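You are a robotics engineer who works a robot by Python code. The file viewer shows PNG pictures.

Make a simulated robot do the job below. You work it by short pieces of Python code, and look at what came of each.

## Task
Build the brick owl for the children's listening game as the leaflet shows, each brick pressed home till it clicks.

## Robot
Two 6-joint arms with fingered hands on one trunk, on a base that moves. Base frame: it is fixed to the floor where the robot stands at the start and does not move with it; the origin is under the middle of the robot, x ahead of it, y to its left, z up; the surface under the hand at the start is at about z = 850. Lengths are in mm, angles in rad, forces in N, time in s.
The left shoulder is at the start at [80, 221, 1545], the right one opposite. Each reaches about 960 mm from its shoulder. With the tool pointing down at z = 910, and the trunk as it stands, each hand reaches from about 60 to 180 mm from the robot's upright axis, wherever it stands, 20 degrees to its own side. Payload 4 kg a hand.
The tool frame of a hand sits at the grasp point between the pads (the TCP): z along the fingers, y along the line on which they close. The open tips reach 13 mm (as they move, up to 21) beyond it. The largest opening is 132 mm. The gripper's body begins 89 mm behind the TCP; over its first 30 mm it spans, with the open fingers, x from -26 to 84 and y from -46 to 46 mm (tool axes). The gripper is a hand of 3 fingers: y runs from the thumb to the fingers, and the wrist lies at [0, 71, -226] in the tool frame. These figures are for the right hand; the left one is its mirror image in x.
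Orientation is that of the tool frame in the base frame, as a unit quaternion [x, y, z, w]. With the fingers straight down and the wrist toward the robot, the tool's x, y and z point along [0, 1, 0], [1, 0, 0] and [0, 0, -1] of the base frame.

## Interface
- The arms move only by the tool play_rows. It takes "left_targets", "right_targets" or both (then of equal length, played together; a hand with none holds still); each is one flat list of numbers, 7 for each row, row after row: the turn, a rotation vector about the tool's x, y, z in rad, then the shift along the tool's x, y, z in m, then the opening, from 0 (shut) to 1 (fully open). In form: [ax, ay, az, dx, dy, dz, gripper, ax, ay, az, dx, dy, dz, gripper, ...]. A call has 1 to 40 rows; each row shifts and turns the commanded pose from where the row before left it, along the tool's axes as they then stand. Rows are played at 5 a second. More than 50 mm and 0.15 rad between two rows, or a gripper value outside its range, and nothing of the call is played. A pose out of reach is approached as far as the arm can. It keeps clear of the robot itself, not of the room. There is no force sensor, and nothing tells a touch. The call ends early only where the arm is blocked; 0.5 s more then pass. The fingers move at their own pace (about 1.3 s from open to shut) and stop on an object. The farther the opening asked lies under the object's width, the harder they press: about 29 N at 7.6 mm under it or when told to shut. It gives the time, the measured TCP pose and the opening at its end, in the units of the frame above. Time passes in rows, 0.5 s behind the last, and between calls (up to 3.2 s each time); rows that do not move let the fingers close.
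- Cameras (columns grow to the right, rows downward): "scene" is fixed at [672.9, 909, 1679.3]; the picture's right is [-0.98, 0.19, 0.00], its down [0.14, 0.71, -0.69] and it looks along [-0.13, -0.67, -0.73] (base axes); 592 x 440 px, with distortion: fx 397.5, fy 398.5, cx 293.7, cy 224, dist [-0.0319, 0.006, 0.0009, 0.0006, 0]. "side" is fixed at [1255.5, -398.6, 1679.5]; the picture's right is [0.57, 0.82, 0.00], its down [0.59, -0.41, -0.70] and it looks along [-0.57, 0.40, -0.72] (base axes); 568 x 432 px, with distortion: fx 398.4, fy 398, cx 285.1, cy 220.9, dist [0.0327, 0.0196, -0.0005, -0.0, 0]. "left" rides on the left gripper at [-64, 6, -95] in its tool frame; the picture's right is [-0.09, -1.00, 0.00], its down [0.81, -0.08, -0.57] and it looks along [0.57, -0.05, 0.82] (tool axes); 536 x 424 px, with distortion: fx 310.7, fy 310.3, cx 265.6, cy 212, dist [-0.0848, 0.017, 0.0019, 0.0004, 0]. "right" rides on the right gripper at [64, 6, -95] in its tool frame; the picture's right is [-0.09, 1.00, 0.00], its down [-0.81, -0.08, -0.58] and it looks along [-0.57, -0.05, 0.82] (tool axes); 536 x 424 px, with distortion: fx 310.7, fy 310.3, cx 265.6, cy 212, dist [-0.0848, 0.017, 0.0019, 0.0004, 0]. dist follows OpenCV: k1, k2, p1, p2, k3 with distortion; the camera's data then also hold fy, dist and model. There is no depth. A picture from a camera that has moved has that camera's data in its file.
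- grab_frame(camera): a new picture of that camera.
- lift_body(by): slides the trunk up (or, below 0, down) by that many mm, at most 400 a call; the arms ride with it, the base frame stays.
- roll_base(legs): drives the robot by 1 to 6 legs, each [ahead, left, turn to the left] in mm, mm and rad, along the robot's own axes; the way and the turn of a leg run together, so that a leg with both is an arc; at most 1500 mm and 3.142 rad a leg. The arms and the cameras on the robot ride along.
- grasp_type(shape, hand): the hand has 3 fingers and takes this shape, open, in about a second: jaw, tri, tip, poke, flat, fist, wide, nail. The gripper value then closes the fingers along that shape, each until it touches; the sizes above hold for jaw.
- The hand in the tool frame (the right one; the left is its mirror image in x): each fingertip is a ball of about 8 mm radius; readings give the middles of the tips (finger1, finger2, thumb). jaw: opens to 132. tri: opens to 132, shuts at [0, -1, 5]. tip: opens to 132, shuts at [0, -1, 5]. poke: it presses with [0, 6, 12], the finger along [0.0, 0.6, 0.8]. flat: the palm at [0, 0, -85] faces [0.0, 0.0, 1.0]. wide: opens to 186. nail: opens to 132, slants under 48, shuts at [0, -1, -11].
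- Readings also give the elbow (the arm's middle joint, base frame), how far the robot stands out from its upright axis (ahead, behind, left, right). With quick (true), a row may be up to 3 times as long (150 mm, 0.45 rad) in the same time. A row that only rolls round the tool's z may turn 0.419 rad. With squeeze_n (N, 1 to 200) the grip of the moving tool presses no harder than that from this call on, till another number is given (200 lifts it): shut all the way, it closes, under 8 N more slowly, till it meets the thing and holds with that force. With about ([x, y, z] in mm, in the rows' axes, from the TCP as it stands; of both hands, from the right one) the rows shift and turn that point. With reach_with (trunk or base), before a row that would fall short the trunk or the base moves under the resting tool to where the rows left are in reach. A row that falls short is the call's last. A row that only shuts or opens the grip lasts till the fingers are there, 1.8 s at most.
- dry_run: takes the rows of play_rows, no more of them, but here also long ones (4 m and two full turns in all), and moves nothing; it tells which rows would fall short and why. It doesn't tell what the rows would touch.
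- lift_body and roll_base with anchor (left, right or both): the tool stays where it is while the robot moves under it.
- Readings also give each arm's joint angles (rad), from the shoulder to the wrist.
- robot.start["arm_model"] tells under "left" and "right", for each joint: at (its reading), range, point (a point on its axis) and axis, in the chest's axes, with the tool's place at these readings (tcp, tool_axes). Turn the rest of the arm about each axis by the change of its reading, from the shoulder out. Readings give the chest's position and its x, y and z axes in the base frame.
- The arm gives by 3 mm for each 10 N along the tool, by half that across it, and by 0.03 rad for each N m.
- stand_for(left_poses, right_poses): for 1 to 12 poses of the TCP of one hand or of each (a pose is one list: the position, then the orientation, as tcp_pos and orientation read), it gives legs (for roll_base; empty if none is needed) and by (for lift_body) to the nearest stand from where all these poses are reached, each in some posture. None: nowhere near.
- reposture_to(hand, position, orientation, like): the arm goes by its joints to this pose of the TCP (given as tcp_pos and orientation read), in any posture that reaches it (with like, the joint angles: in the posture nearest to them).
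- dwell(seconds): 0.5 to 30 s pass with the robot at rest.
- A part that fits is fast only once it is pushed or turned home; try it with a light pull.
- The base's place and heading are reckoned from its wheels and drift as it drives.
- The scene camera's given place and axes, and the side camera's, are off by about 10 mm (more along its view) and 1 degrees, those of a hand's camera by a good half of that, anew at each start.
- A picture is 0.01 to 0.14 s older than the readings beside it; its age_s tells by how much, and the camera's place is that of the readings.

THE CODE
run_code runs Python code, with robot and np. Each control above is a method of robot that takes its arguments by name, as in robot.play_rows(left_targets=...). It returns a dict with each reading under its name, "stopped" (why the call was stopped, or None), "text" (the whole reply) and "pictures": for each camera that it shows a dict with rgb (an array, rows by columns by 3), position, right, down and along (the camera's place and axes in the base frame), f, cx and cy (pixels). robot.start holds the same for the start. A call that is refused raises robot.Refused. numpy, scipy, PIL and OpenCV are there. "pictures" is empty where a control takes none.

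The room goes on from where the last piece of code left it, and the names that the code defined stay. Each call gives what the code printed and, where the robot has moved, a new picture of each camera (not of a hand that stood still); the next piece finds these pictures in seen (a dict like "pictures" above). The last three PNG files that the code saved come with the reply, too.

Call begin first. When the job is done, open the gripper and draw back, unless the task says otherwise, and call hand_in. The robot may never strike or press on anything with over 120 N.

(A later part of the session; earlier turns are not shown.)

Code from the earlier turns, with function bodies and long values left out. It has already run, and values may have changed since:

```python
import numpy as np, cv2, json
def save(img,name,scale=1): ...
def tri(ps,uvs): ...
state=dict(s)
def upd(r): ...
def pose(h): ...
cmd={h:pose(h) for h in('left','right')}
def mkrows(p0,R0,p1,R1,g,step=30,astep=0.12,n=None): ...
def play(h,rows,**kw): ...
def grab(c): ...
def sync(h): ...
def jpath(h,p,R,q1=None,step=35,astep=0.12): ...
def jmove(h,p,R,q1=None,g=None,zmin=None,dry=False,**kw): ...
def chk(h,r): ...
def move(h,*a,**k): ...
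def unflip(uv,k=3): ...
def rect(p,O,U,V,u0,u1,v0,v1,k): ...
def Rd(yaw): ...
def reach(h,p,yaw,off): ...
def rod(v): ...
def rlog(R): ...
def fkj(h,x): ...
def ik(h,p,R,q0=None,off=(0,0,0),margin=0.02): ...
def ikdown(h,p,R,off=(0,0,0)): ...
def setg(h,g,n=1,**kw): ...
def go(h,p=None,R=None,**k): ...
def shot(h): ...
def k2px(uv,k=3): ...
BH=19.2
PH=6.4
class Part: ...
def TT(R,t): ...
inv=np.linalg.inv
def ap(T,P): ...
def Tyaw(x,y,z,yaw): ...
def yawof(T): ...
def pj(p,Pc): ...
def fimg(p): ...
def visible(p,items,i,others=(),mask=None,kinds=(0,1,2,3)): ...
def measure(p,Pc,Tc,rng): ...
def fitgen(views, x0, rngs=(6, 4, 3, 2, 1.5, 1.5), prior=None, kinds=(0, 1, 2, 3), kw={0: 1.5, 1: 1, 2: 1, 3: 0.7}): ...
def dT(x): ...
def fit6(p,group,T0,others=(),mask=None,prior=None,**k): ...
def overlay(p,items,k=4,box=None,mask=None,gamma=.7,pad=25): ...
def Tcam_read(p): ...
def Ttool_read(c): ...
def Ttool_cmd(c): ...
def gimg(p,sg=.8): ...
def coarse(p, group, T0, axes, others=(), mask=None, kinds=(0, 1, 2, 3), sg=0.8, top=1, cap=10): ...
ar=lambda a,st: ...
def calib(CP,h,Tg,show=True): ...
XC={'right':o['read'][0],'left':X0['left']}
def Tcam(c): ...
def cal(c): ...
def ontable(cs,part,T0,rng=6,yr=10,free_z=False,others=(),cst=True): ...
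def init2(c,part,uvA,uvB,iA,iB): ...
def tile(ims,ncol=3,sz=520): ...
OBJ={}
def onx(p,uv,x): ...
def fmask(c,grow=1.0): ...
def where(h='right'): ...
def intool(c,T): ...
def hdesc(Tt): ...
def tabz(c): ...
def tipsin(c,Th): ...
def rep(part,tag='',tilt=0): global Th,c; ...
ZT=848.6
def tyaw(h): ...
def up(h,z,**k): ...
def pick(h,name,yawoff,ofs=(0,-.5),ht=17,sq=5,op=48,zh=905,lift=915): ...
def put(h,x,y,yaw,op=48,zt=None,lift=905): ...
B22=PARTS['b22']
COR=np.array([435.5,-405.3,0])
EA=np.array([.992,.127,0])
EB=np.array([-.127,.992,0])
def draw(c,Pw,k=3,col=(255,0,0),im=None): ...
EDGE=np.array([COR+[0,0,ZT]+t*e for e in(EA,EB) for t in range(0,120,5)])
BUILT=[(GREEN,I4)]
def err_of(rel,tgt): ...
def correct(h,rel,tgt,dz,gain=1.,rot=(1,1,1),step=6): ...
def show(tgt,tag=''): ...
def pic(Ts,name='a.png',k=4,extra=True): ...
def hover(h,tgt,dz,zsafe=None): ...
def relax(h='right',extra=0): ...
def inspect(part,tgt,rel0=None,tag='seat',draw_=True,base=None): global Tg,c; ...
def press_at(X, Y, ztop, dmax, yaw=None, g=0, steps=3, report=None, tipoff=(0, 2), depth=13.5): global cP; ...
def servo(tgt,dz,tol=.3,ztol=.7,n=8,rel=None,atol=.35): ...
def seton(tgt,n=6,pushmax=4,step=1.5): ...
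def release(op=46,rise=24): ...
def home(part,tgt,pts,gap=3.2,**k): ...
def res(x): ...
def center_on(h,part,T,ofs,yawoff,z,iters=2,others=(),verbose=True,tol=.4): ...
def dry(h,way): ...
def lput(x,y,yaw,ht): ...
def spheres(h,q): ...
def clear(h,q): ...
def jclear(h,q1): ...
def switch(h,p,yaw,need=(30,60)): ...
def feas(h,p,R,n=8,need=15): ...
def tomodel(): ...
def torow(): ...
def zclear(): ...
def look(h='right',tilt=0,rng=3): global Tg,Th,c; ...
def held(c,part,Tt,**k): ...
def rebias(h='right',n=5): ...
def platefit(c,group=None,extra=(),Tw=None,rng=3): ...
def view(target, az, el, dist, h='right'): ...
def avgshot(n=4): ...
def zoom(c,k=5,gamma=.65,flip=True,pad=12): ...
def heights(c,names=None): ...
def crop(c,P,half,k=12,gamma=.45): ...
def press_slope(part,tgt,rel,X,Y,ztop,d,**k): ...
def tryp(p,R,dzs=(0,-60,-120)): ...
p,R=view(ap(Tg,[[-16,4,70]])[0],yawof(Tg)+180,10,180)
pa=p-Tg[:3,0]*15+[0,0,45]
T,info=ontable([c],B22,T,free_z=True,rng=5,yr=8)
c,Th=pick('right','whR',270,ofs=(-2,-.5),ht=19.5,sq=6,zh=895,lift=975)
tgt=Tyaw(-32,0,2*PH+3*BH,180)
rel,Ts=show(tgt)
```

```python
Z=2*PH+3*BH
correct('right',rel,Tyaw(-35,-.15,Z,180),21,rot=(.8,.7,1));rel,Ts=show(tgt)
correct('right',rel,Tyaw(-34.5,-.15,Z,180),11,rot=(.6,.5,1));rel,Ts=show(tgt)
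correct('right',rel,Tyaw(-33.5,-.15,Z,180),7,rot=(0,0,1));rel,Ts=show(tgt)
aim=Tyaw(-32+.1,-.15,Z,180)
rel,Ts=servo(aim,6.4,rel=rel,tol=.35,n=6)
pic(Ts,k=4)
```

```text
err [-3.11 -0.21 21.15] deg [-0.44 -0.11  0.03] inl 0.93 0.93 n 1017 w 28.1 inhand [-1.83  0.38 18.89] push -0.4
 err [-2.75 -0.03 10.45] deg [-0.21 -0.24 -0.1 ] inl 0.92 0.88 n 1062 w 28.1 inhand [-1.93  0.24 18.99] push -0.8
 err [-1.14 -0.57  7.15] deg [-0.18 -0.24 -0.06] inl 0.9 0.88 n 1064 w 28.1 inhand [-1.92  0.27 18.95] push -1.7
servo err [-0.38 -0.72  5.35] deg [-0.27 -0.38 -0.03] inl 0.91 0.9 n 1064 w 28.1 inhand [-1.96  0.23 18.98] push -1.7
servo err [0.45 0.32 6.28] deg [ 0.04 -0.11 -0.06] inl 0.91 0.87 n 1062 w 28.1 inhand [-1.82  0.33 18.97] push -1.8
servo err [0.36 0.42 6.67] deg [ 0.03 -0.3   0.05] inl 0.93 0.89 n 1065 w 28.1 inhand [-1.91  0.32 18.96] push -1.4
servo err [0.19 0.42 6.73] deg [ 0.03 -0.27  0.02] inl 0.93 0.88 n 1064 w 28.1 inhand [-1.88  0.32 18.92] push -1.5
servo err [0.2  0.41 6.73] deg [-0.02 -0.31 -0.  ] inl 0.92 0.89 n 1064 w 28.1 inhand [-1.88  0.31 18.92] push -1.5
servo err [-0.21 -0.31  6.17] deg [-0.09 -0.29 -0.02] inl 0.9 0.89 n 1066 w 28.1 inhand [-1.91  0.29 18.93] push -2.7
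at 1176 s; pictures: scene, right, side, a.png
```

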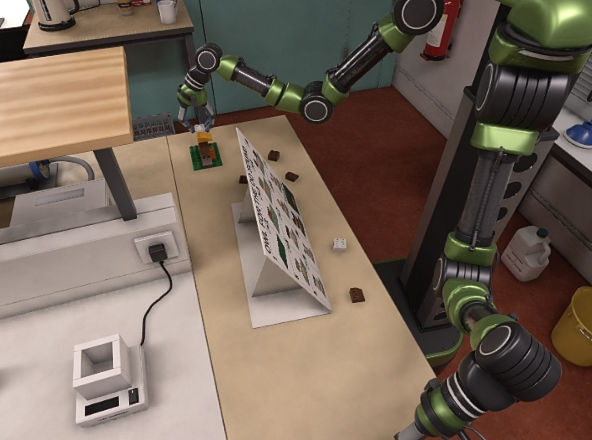

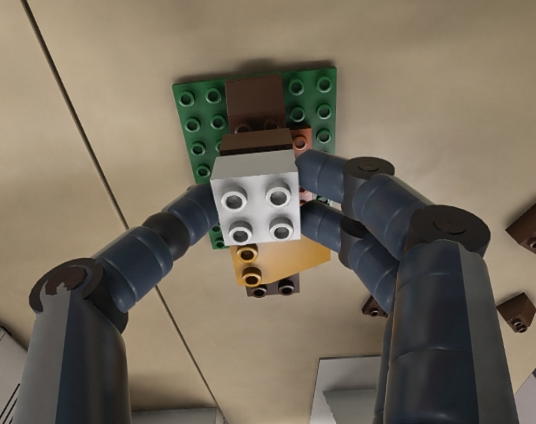

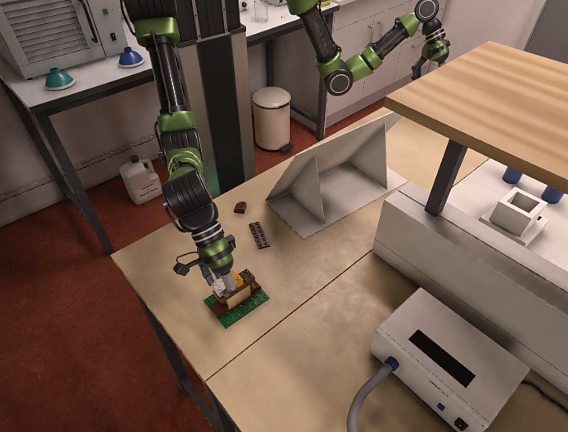

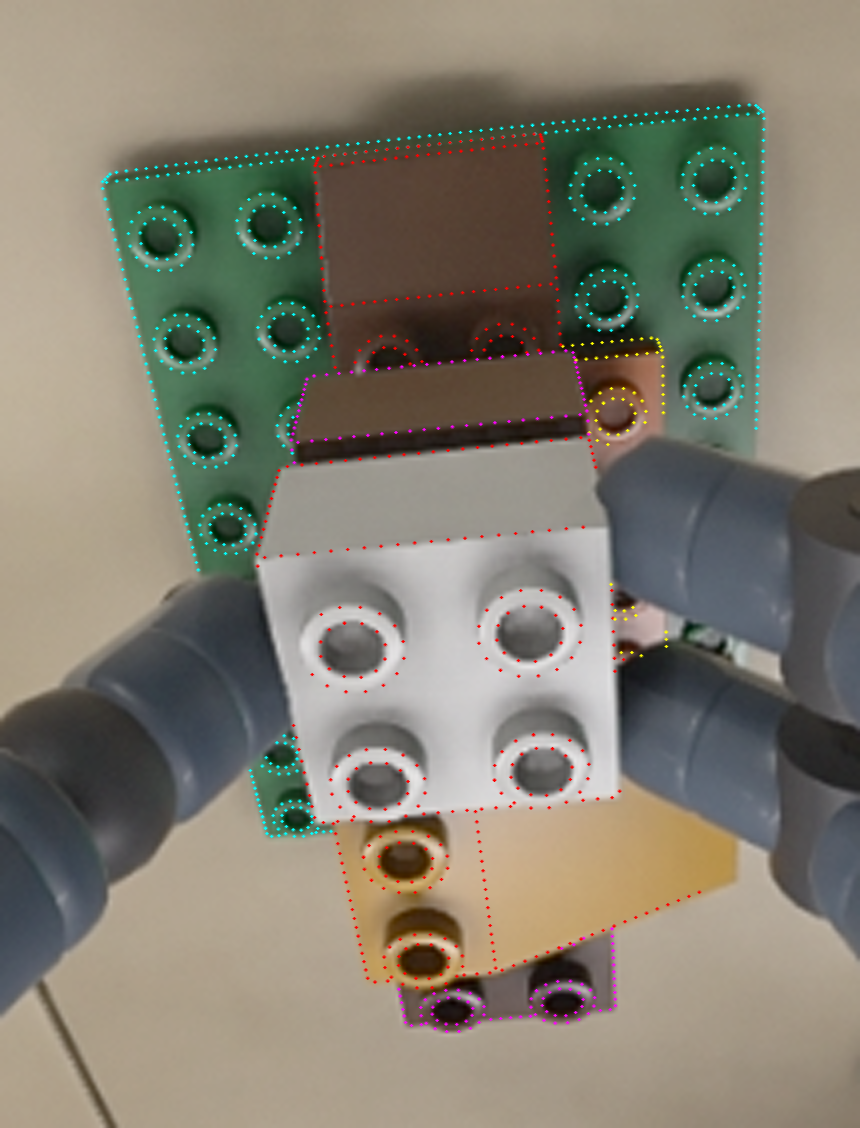

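```python
rel,Ts=seton(tgt,pushmax=1.5,n=5)
pic(Ts,k=3)
```

```text
set err [-0.46 -0.57  4.66] deg [-0.09 -0.23  0.03] inl 0.93 0.89 n 1060 w 28.1 inhand [-1.95  0.28 19.  ] push -3.0
set err [ 0.35 -0.1   3.09] deg [ 0.07 -0.26 -0.18] inl 0.92 0.87 n 1067 w 28.1 inhand [-1.93  0.37 18.99] push -2.1
set err [ 0.32 -0.12  2.93] deg [-0.11 -0.4  -0.16] inl 0.93 0.89 n 1062 w 28.5 inhand [-1.96  0.37 18.69] push -1.1
set err [ 0.32 -0.13  2.79] deg [-0.24 -0.72 -0.13] inl 0.94 0.88 n 1062 w 29.0 inhand [-2.07  0.34 18.39] push 1.1
set err [ 0.31 -0.14  2.68] deg [-0.47 -0.67 -0.26] inl 0.95 0.87 n 1066 w 28.9 inhand [-2.04  0.11 18.1 ] push 2.2
at 1179 s; pictures: scene, right, side, a.png
```

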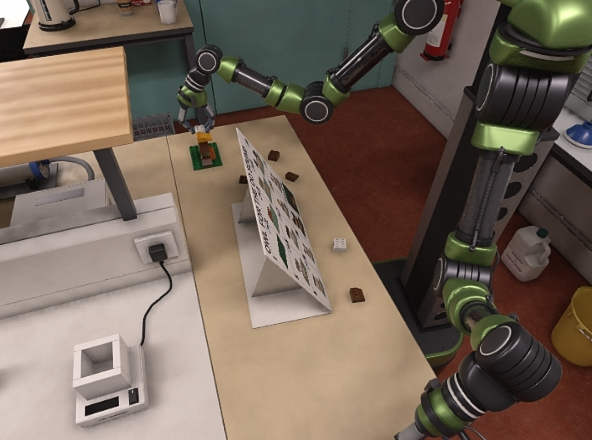

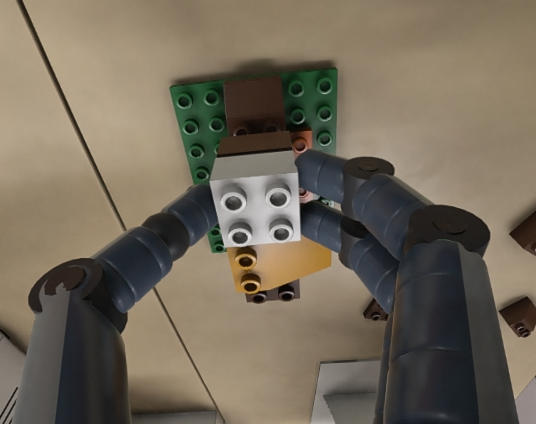

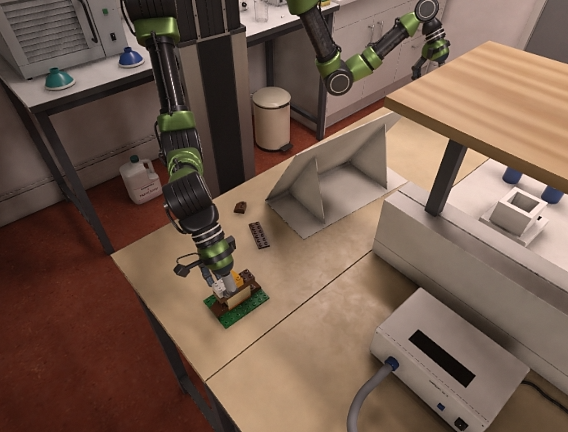

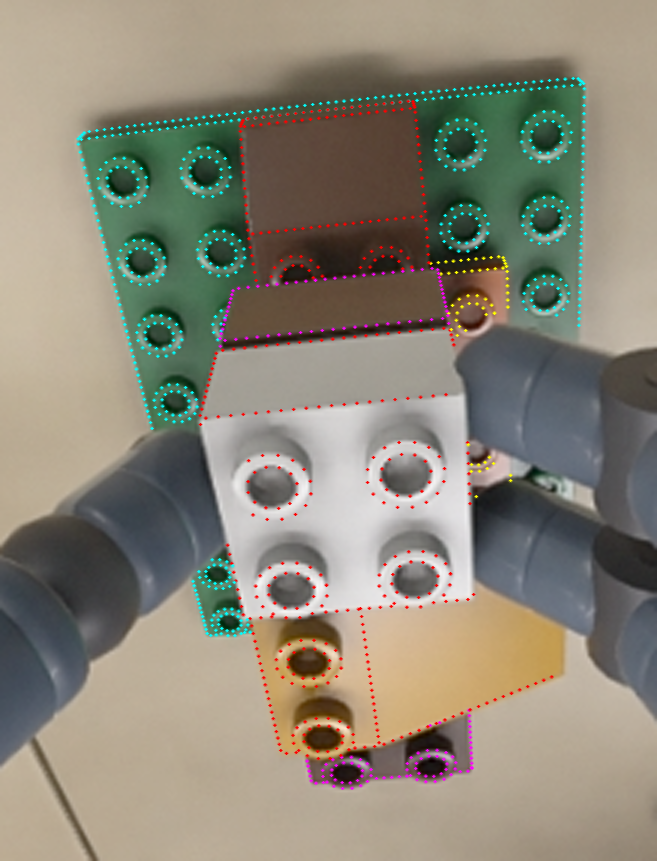

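```python
release(rise=30)
rebias()
rel=home(B22,tgt,[(-31,1.5,14)],gap=3.0)
```

```text
bias [ 1.9   1.85 -1.22]
   push 5.2 tcp z 959.4 [[11.8, 2.6, 3.7], [-11.5, 5.3, 3.6], [-0.1, -1.6, 2.2]]
   push 7.1 tcp z 956.3 [[11.7, 1.2, 4.0], [-11.3, 4.5, 4.0], [-0.1, -1.6, 2.2]]
   push 11.5 tcp z 955.7 [[11.7, 1.2, 4.0], [-11.3, 4.5, 4.0], [-0.1, -1.6, 2.2]]
   push 13.5 tcp z 955.2 [[11.7, 1.2, 4.0], [-11.6, 3.9, 3.0], [-0.1, -1.5, 2.2]]
seat err [ 0.04 -0.04 -0.48] deg [ 0.02  0.07 -0.22] corner gaps [-0.49 -0.45 -0.5  -0.47] inl 0.92 0.9 base z 849.5
at 1198 s; pictures: scene, right, side, a.png
```

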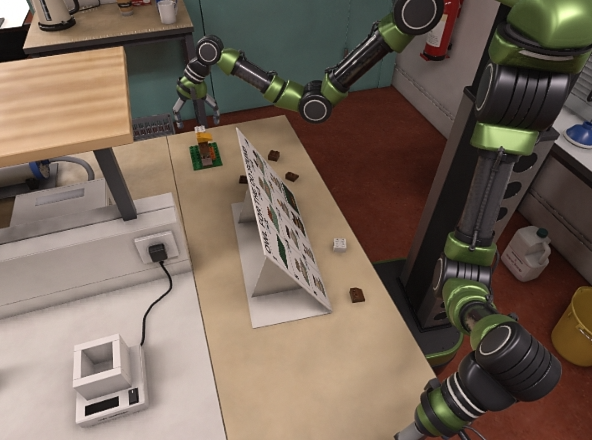

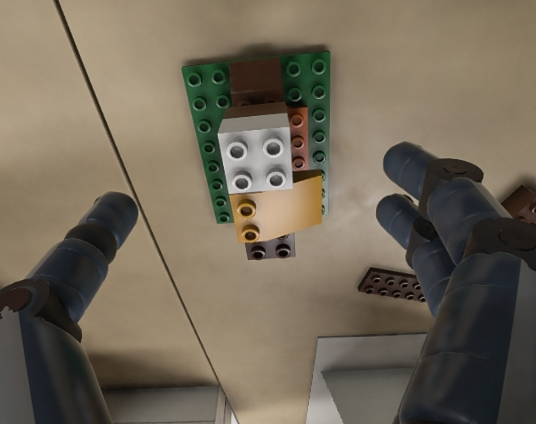

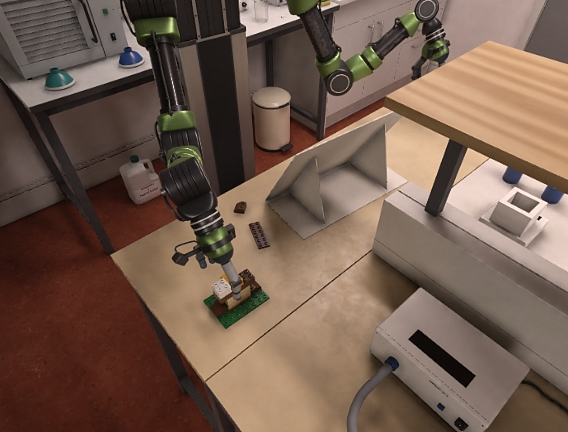

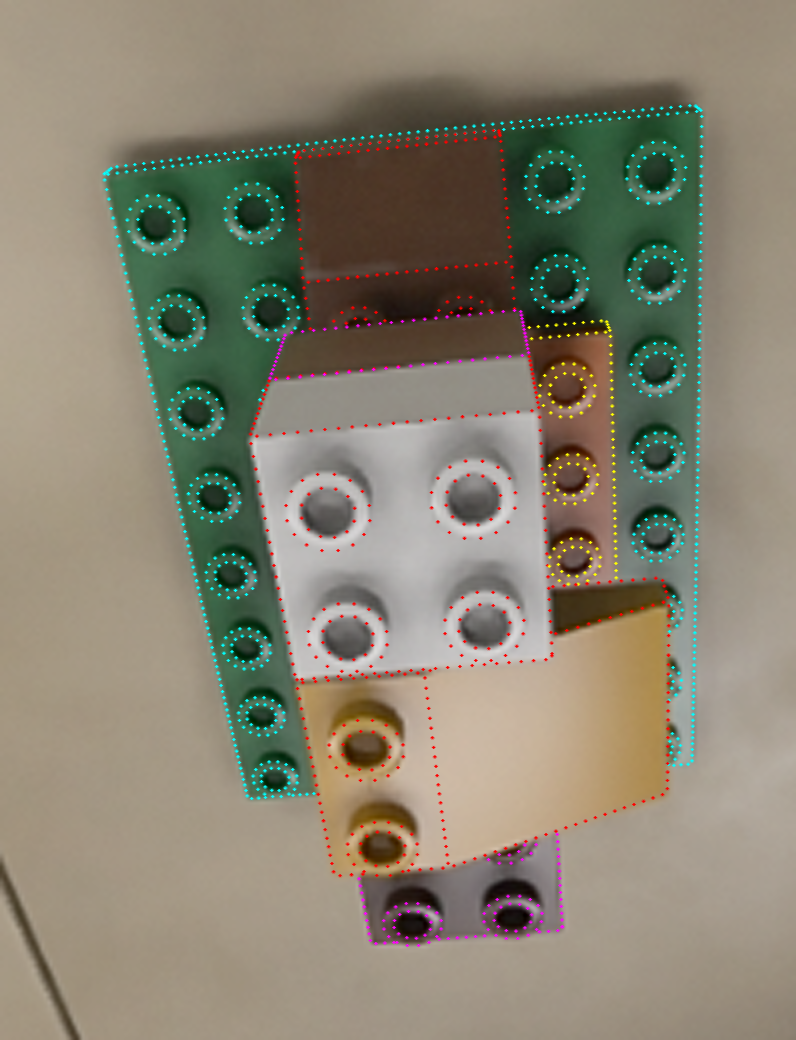

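```python
BUILT.append((B22,tgt))
up('right',990)
go('right',[640,-190,990],Rd(200),g=48/132,verbose=False,step=25)
r=robot.lift_body(by=120);upd(r);sync('right');sync('left');print(r['stopped'],cmd['right'][0],cmd['left'][0],state['chest position'])
go('right',[600,-150,960],Rd(210),verbose=False,step=25)
rebias()
torow()
T=OBJ['whL'][1];print(T[:3,3],yawof(T))
go('right',[T[0,3],T[1,3],915],Rd(yawof(T)+90),hold=2,step=25)
c=shot('right');T,info=ontable([c],B22,T,free_z=True,rng=8,yr=6);print(T[:3,3],yawof(T),info)
OBJ['whL'][1]=Tyaw(T[0,3],T[1,3],T[2,3],yawof(T)-180)
save(overlay(c,[(B22,inv(Tcam(c))@T)],k=5,mask=fmask(c)),'a.png');print(state['right_joint angles'],clear('right',state['right_joint angles']))
```

```text
None [ 639.5 -188.1 1107.1] [ 414.5  783.2 1100.3] [79.9, 157.9, 1465.3]
bias [-0.5  -1.26  1.76]
[407.64 271.02 848.6 ] 166.06787767493051
right at [408.9 271.2 917.5] err [1.26 0.18 2.5 ] rot err [-0.0047, -0.0055, -0.0036] w 48.6 t 1213.2
[407.76 274.32 848.63] 166.07616727757392 {'n': 242, 'inl': 0.94, 'med': 0.21, 'w': 1.02}
[-0.852, -0.07, 0.0, 1.915, 0.312, -1.216, 2.655] (np.float64(75.01378477398292), np.float64(43.42137864592007))
at 1213 s; pictures: scene, right, left, side, a.png
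```

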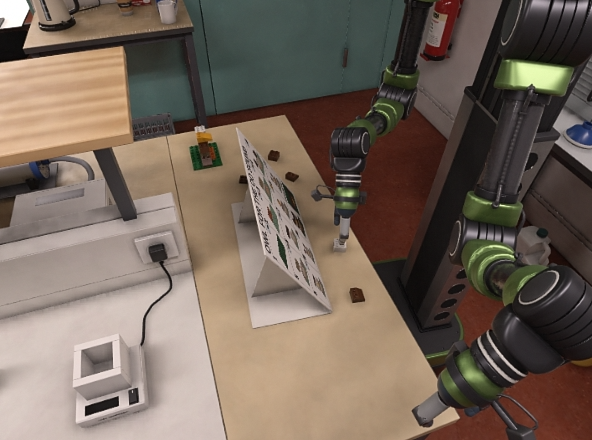

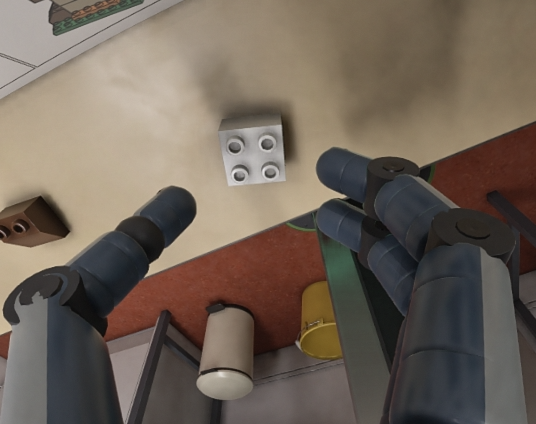

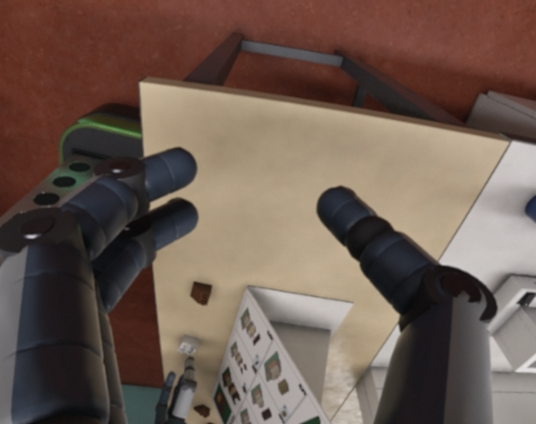

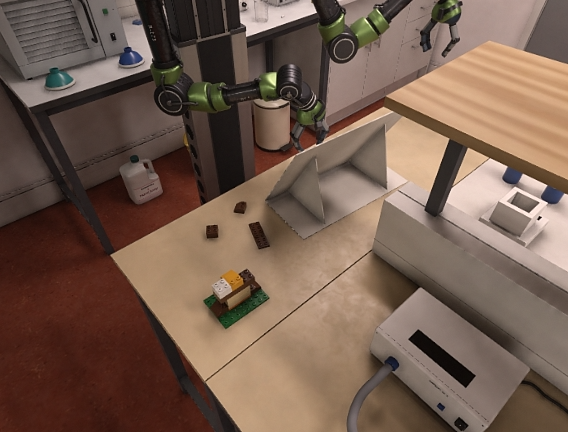

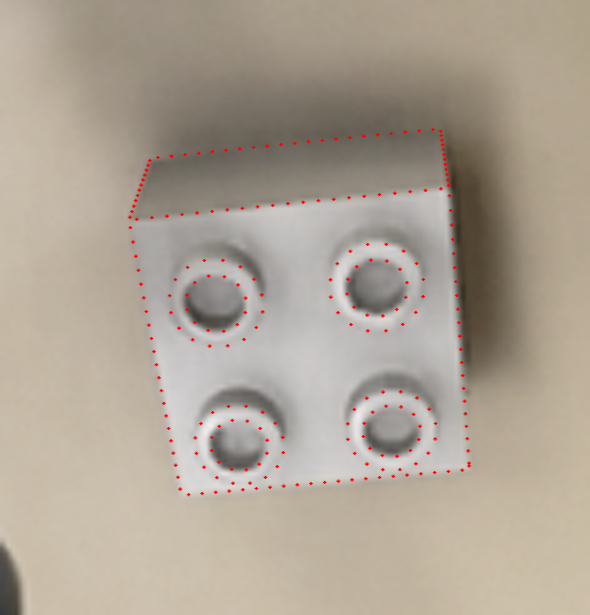

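```python
c,Th=pick('right','whL',270,ofs=(2,-.5),ht=19.5,sq=6,zh=905,lift=925)
print(tipsin(c,Th))
tomodel()
tgt=Tyaw(32,0,Z,180)
hover('right',Tyaw(36,0,Z,180),30,zsafe=992)
rel,Ts=show(tgt);pic(Ts,k=3)
```

```text
before grip pos [ 2.12 -1.11 19.51] tilt(x,y) [0.22 0.03] yaw 0.08
held pos [ 2.72 -0.04 18.79] tilt(x,y) [-0.66  1.28] yaw -0.97 {'n': 201, 'inl': 0.9, 'med': 0.21, 'w': 0.93} w 28.7
lifted pos [ 2.47 -0.18 18.9 ] tilt(x,y) [-0.17  1.68] yaw -0.70 {'n': 202, 'inl': 0.85, 'med': 0.23, 'w': 0.82} w 28.7
[[  9.5  -22.79  14.34]
 [-14.7  -22.19  14.31]
 [ -1.75  21.97  14.47]]
 err [ 4.11 -1.86 30.29] deg [-0.96  0.11 -0.6 ] inl 0.92 0.91 n 840 w 28.7 inhand [ 2.52 -0.66 19.14] push 1.5
at 1231 s; pictures: scene, right, side, a.png
```

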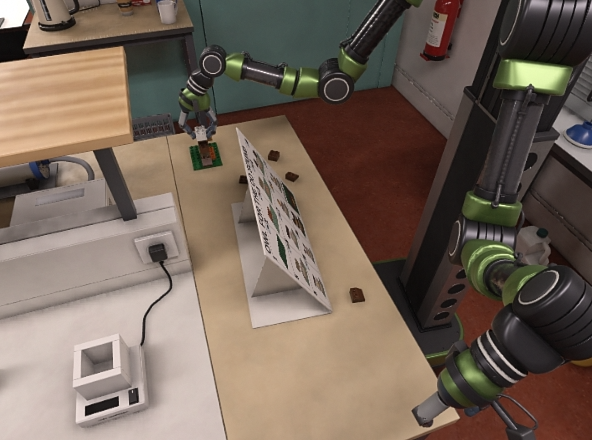

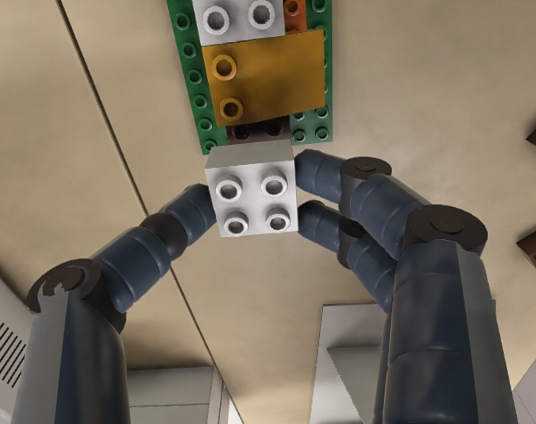

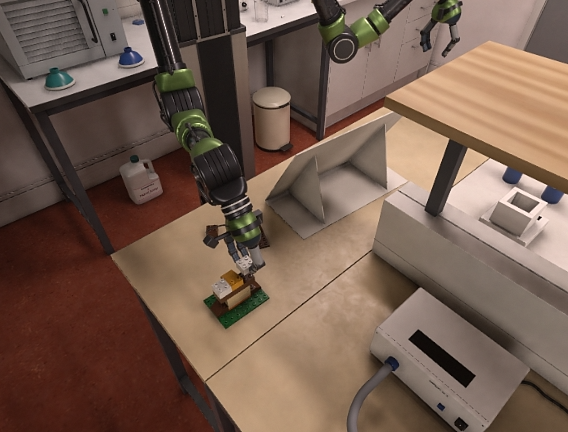

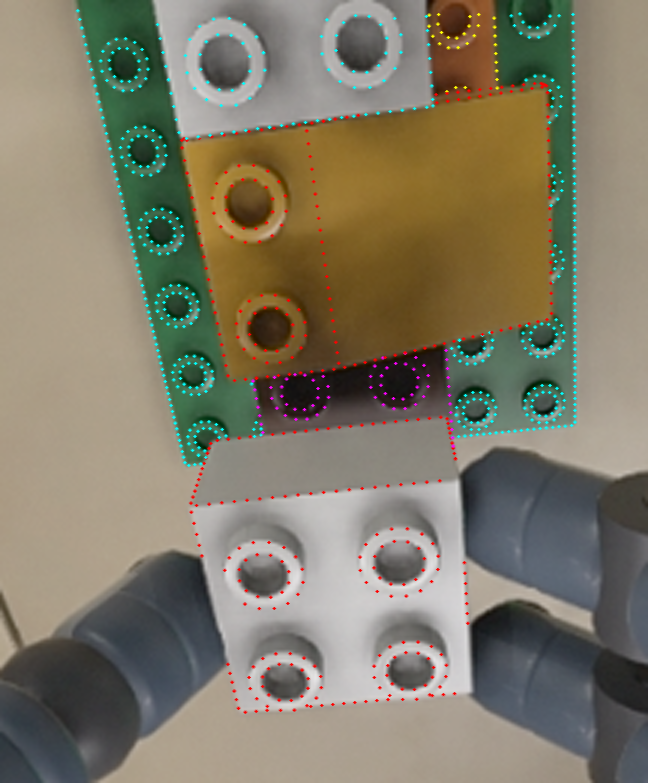

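```python
correct('right',rel,Tyaw(35,-.15,Z,180),21,rot=(.8,.7,1));rel,Ts=show(tgt)
PINZ=float(Th[2,3]);print(PINZ)
correct('right',rel,Tyaw(34.7,-.15,Z,180),11,rot=(.6,.5,1));rel,Ts=show(tgt)
correct('right',rel,Tyaw(33.8,-.15,Z,180),7,rot=(0,0,1));rel,Ts=show(tgt)
aim=Tyaw(32+.5,-.15,Z,180)
rel,Ts=servo(aim,6.4,rel=rel,tol=.35,n=6)
pic(Ts,k=4)
```

```text
err [ 2.75  0.48 21.91] deg [-0.14  0.11  0.1 ] inl 0.92 0.92 n 787 w 28.7 inhand [ 2.68 -0.58 18.98] push 2.1
18.977581620415407
 err [ 3.33  0.29 10.07] deg [-0.01  0.18  0.06] inl 0.89 0.9 n 704 w 28.7 inhand [ 2.71 -0.56 18.98] push 1.8
 err [ 1.05 -0.54  7.64] deg [-0.1   0.24  0.18] inl 0.92 0.93 n 687 w 28.7 inhand [ 2.74 -0.58 18.98] push 1.6
servo err [ 0.47 -0.59  6.17] deg [-0.27  0.21  0.13] inl 0.91 0.92 n 685 w 28.7 inhand [ 2.72 -0.64 18.98] push 0.6
servo err [-0.29 -0.26  5.47] deg [-0.24  0.21  0.16] inl 0.91 0.94 n 685 w 28.7 inhand [ 2.71 -0.63 18.98] push 0.8
servo err [-0.35  0.03  6.64] deg [-0.01 -0.07  0.05] inl 0.88 0.94 n 693 w 28.7 inhand [ 2.64 -0.57 18.98] push 0.3
servo err [ 0.34 -0.2   7.09] deg [-0.17  0.19  0.08] inl 0.9 0.92 n 687 w 28.7 inhand [ 2.69 -0.63 18.98] push 1.2
at 1236 s; pictures: scene, right, side, a.png
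```

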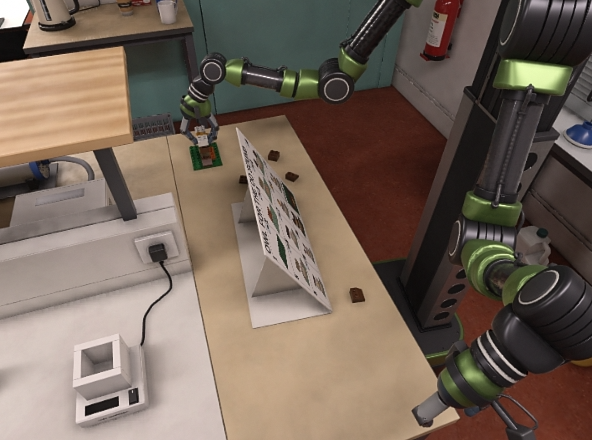

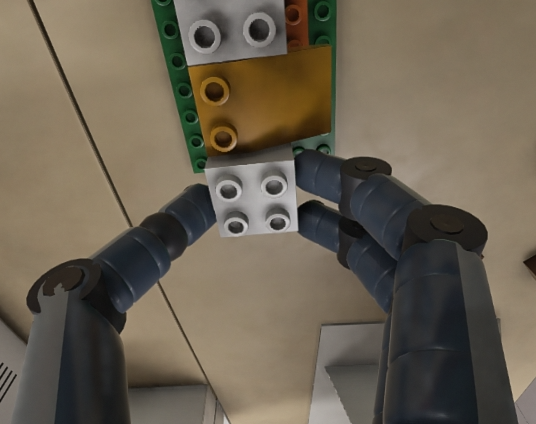

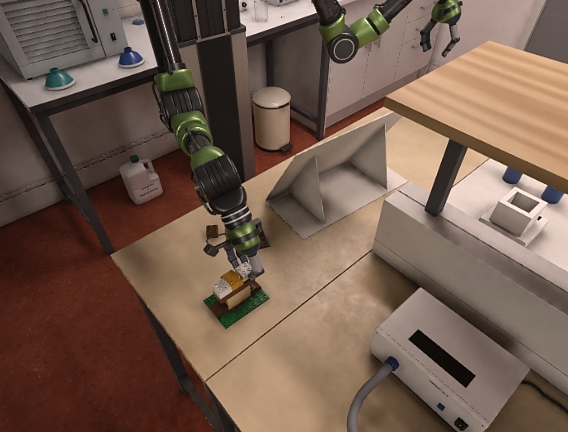

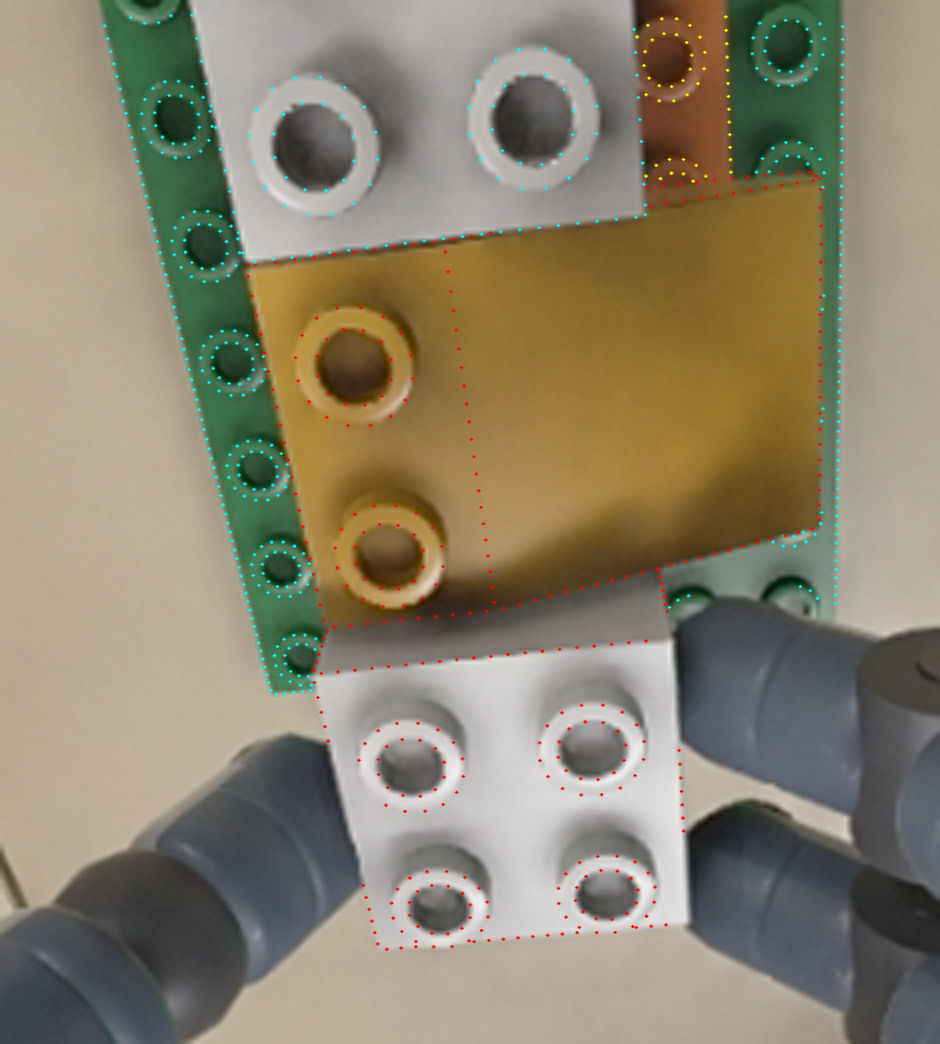

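```python
rel,Ts=seton(tgt,pushmax=4.2,n=6)
pic(Ts,k=3)
```

```text
set err [1.17 0.65 6.51] deg [-0.17  0.2   0.12] inl 0.88 0.91 n 691 w 28.7 inhand [ 2.7  -0.62 18.98] push 2.1
set err [1.09 0.74 5.54] deg [-0.18  0.11  0.12] inl 0.88 0.94 n 679 w 28.7 inhand [ 2.67 -0.63 18.98] push 2.6
set err [1.   0.89 3.69] deg [-0.09  0.03  0.12] inl 0.89 0.94 n 671 w 28.7 inhand [ 2.64 -0.6  18.98] push 3.0
set err [ 0.64 -0.19  2.99] deg [-0.21  0.11 -0.09] inl 0.89 0.93 n 667 w 28.7 inhand [ 2.62 -0.66 18.98] push 2.5
set err [ 0.96 -0.26  2.29] deg [-0.22  0.32 -0.08] inl 0.89 0.93 n 668 w 29.1 inhand [ 2.35 -0.72 18.98] push 3.4
set err [ 1.24 -0.26  1.61] deg [ 0.06  0.72 -0.05] inl 0.92 0.92 n 662 w 29.1 inhand [ 2.16 -0.68 18.98] push 4.6
at 1239 s; pictures: scene, right, side, a.png
```

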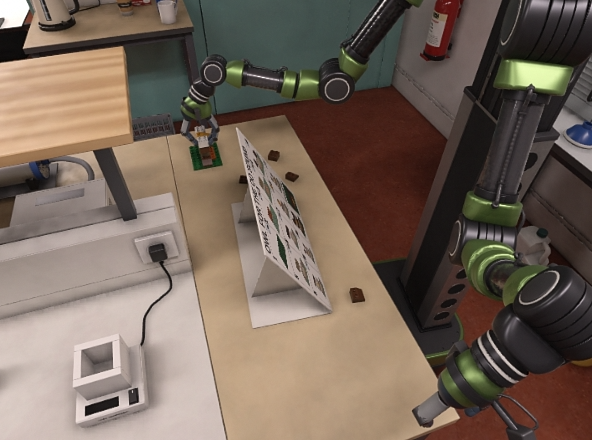

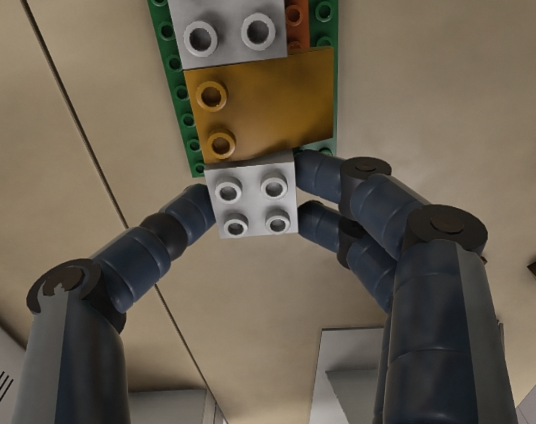

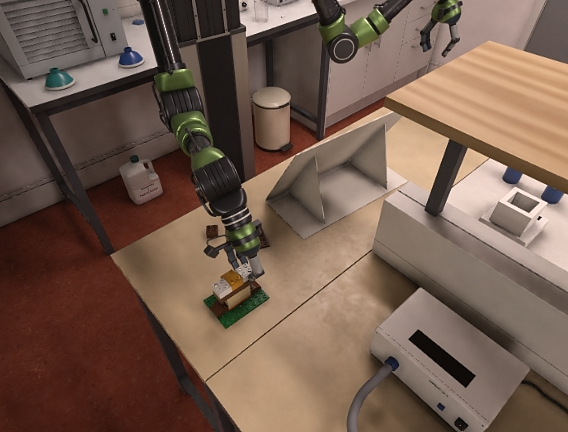

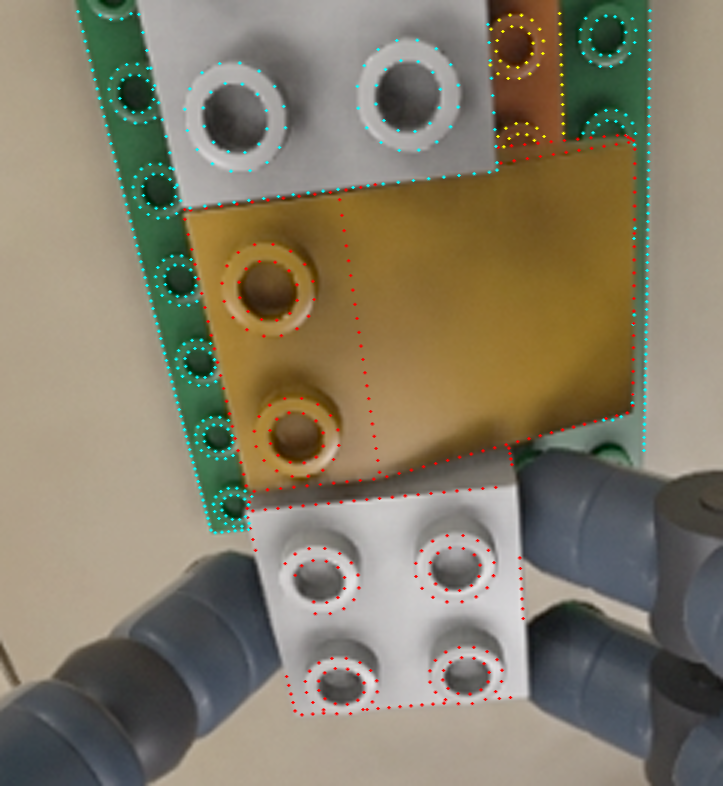

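```python
release(rise=30);PINZ=None
rebias()
rel=home(B22,tgt,[(31,1.5,14)],gap=3.0)
```

```text
bias [-0.08  1.12  1.96]
   push 2.4 tcp z 956.6 [[11.8, 3.4, 3.4], [-12.1, 3.8, 3.9], [0.8, -2.3, 2.3]]
   push 5.7 tcp z 954.9 [[12.7, 1.2, 4.3], [-12.1, 3.8, 3.9], [0.8, -2.3, 2.3]]
   push 9.0 tcp z 953.2 [[12.7, 1.2, 4.3], [-12.0, 4.4, 3.3], [0.2, -1.8, 0.8]]
   push 15.1 tcp z 954.3 [[12.7, 1.2, 4.3], [-12.0, 4.4, 3.3], [0.2, -1.8, 0.8]]
seat err [ 0.74 -0.29 -0.8 ] deg [-0.56 -0.21 -0.18] corner gaps [-0.9  -1.01 -0.59 -0.7 ] inl 0.91 0.94 base z 848.9
at 1262 s; pictures: scene, right, side, a.png
```

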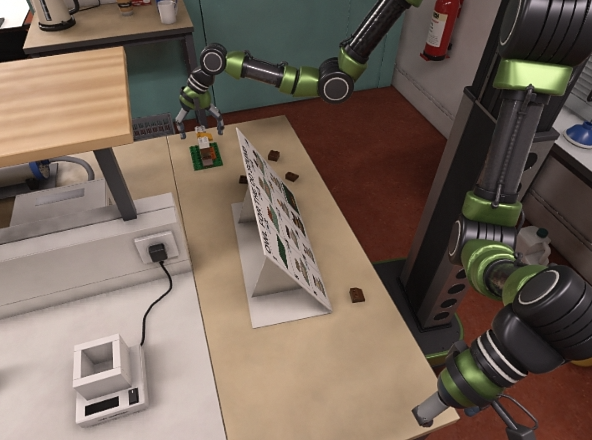

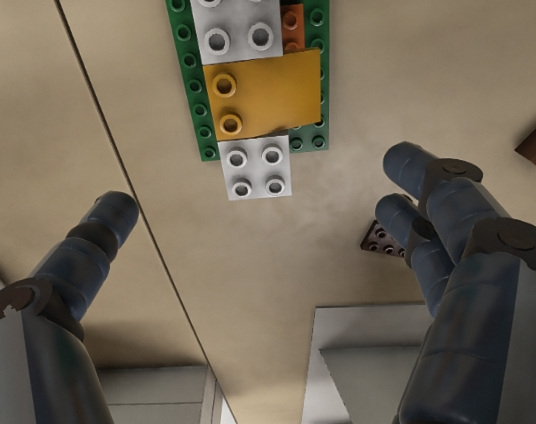

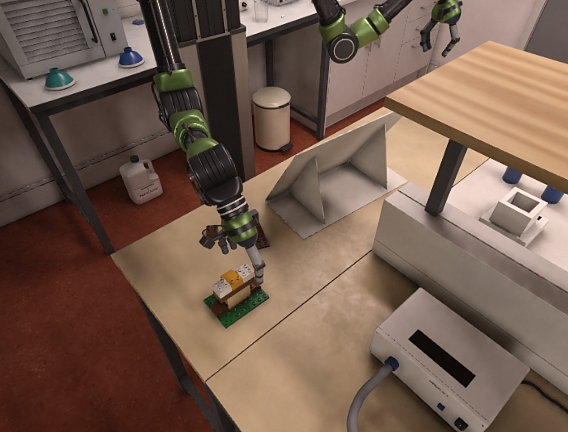

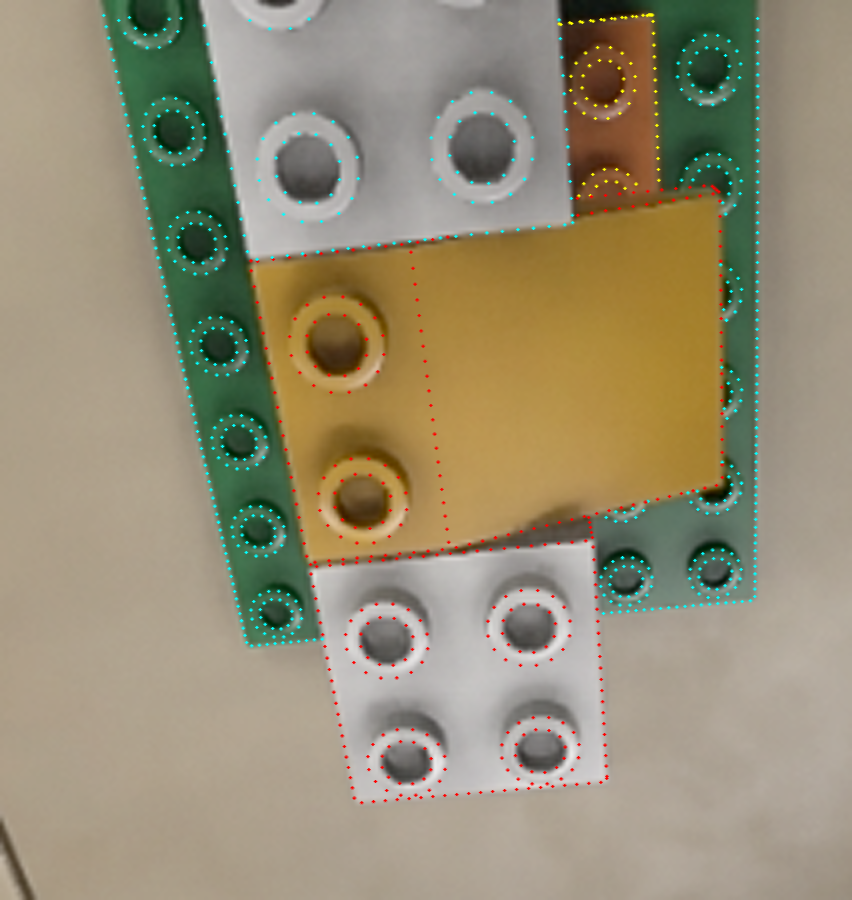

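```python
BUILT.append((B22,tgt))
P6=OBJ['p6'][0];T=OBJ['p6'][1];T[2,3]=ZT
up('right',990)
go('right',[630,-110,985],Rd(225),g=48/132,verbose=False,step=25)
R=Rd(yawof(T)+270);p=T[:3,3]+R[:,0]*10;p[2]=915
go('right',p,R,hold=2,step=20)
c=shot('right');T,info=ontable([c],P6,T,free_z=True,rng=6,yr=4);print(T[:3,3],yawof(T),info);OBJ['p6'][1]=T
save(overlay(c,[(P6,inv(Tcam(c))@T)],k=4,mask=fmask(c)),'a.png');print(state['right_joint angles'],clear('right',state['right_joint angles']))
print(COR,EA,EB,np.degrees(np.arctan2(EA[1]+EB[1],EA[0]+EB[0]))); print(EDGE if np.size(EDGE)<30 else np.shape(EDGE))
q=np.array(state['right_joint angles'])
for P,yw in [([615,-110,864],250),([620,-200,864],225),([600,-270,864],190),([520,-320,864],165),([470,-365,864],148),([438,-402,864],143),([438,-402,858],143),([438,-402,900],143),([438,-402,858],140)]:
    q,e=ik('right',np.array(P,float),Rd(yw),q,margin=.015);print(P,yw,round(e,1),q,np.round(clear('right',q)))
```

```text
right at [612.5 -44.6 915.8] err [ 2.51 -0.02  0.8 ] rot err [0.0015, -0.0042, -0.003] w 48.1 t 1266.3
[599.31 -44.25 849.23] -14.066379076892021 {'n': 527, 'inl': 0.87, 'med': 0.27, 'w': 0.96}
[0.117, 0.157, 0.0, 1.646, 0.696, -1.662, 1.817] (np.float64(46.18430362188482), np.float64(40.606263363584276))
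[ 435.5 -405.3    0. ] [0.99 0.13 0.  ] [-0.13  0.99  0.  ] 52.29556014739533
(48, 3)
[615, -110, 864] 250 0.0 [ 0.26  0.18  0.    1.46  0.7  -1.57  1.69] [117. -12.]
[620, -200, 864] 225 0.0 [ 0.43  0.2   0.    1.44  0.66 -1.4   1.89] [205. -12.]
[600, -270, 864] 190 0.0 [ 0.53  0.14  0.    1.52  0.48 -1.14  2.35] [271. -12.]
[520, -320, 864] 165 0.0 [ 0.68 -0.01  0.    1.69  0.31 -1.05  2.66] [311. -12.]
[470, -365, 864] 148 0.0 [ 0.81 -0.04  0.    1.73  0.19 -1.01  2.85] [335. -12.]
[438, -402, 864] 143 0.0 [ 0.92 -0.03  0.    1.71  0.21 -1.02  2.82] [352. -12.]
[438, -402, 858] 143 0.0 [ 0.92 -0.03  0.    1.69  0.21 -1.    2.81] [351. -18.]
[438, -402, 900] 143 0.0 [ 0.92 -0.02  0.    1.81  0.2  -1.12  2.84] [356.  24.]
[438, -402, 858] 140 0.0 [ 0.91 -0.03  0.    1.69  0.17 -0.99  2.88] [350. -18.]
at 1266 s; pictures: scene, right, side, a.png
```

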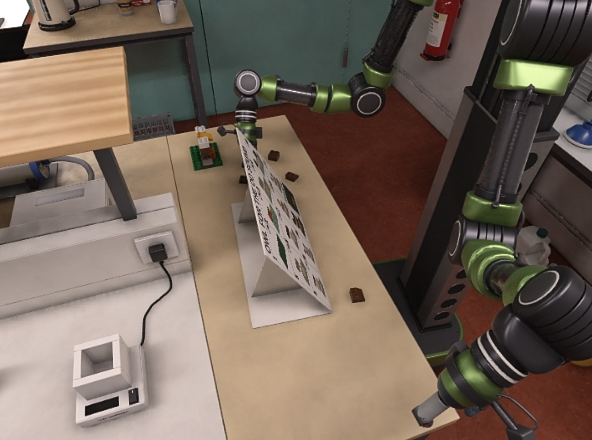

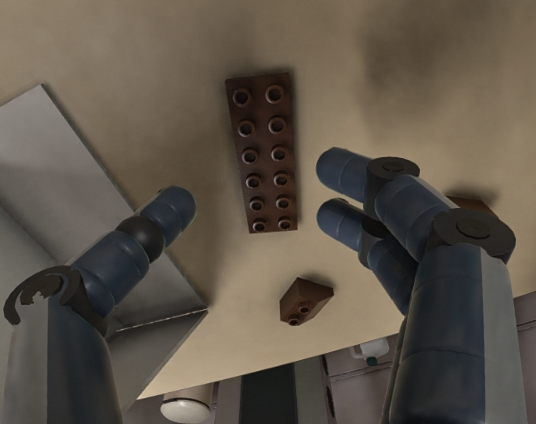

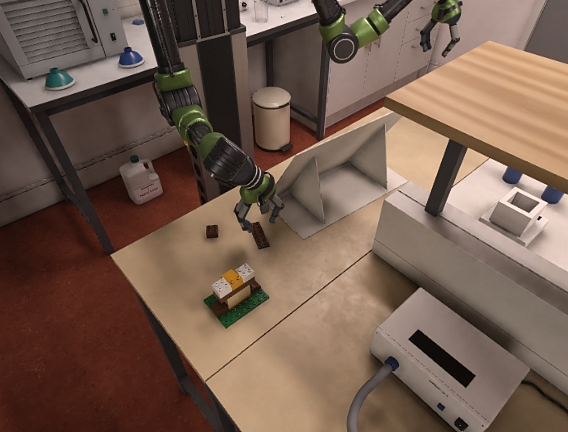

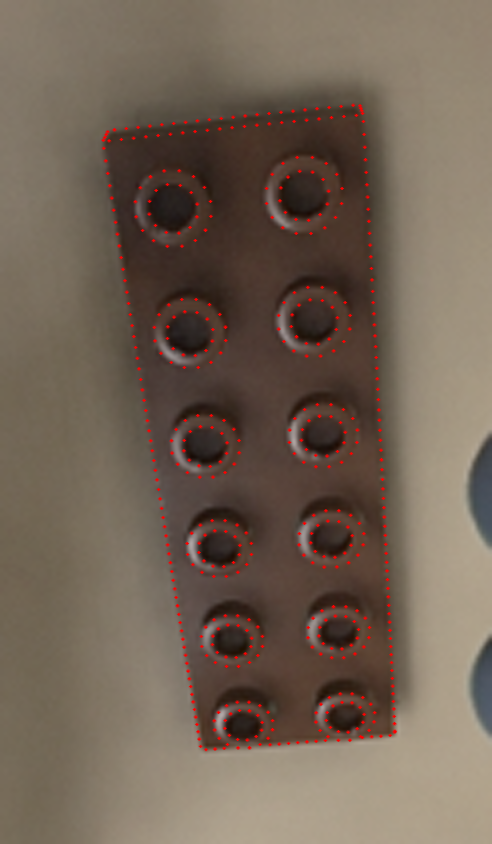

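```python
T,Tt,c=center_on('right',P6,T,(-8,-.5),270,ZT+33,iters=1)
T,Tt,c=center_on('right',P6,T,(-8,-.5),270,ZT+15.4,iters=2)
print(hdesc(Tt),T[2,3])
if abs(Tt[2,3]-15.2)>.6:
    move('right',cmd['right'][0]+[0,0,15.2-Tt[2,3]],verbose=False,hold=1)
setg('right',24.5/132,n=4,squeeze_n=2)
Th=Tt;rep(P6,'closed')
zd=cmd['right'][0][2]
go('right',[628,-110,zd],Rd(250),step=8,astep=.04,verbose=False,hold=1);rep(P6,'a')
save(overlay(c,[(P6,inv(XC['right'])@Th)],k=3,mask=fmask(c)),'a.png')
```

```text
z 915.8 in tool [-13.01   2.97  66.56] dyaw 0.17 0.85 0.95
 z 880.2 in tool [-6.84 -1.78 31.85] dyaw 0.25 0.77 0.88
 z 880.2 in tool [-6.84 -1.79 31.85] dyaw 0.25 0.77 0.89
 z 864.7 in tool [-8.2  -0.91 15.64] dyaw -0.35 0.81 0.97
 z 864.7 in tool [-8.31 -0.78 15.64] dyaw -0.09 0.83 0.96
pos [-8.31 -0.78 15.64] tilt(x,y) [0.08 0.02] yaw 0.11 849.0518307534447
closed pos [-8.68 -0.04 15.95] tilt(x,y) [ 0.64 -0.37] yaw -0.15 0.87 w 34.3 cmd z 864.0 864.5 [[20.0, -25.0, 10.9], [-4.1, -24.8, 11.2], [8.0, 25.5, 12.4]]
a pos [-11.99  -1.52  15.89] tilt(x,y) [ 0.84 -0.16] yaw 2.06 0.86 w 29.0 cmd z 864.0 864.0 [[24.4, -23.1, 11.4], [0.2, -22.0, 10.6], [11.1, 22.0, 12.6]]
at 1273 s; pictures: scene, right, side, a.png
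```

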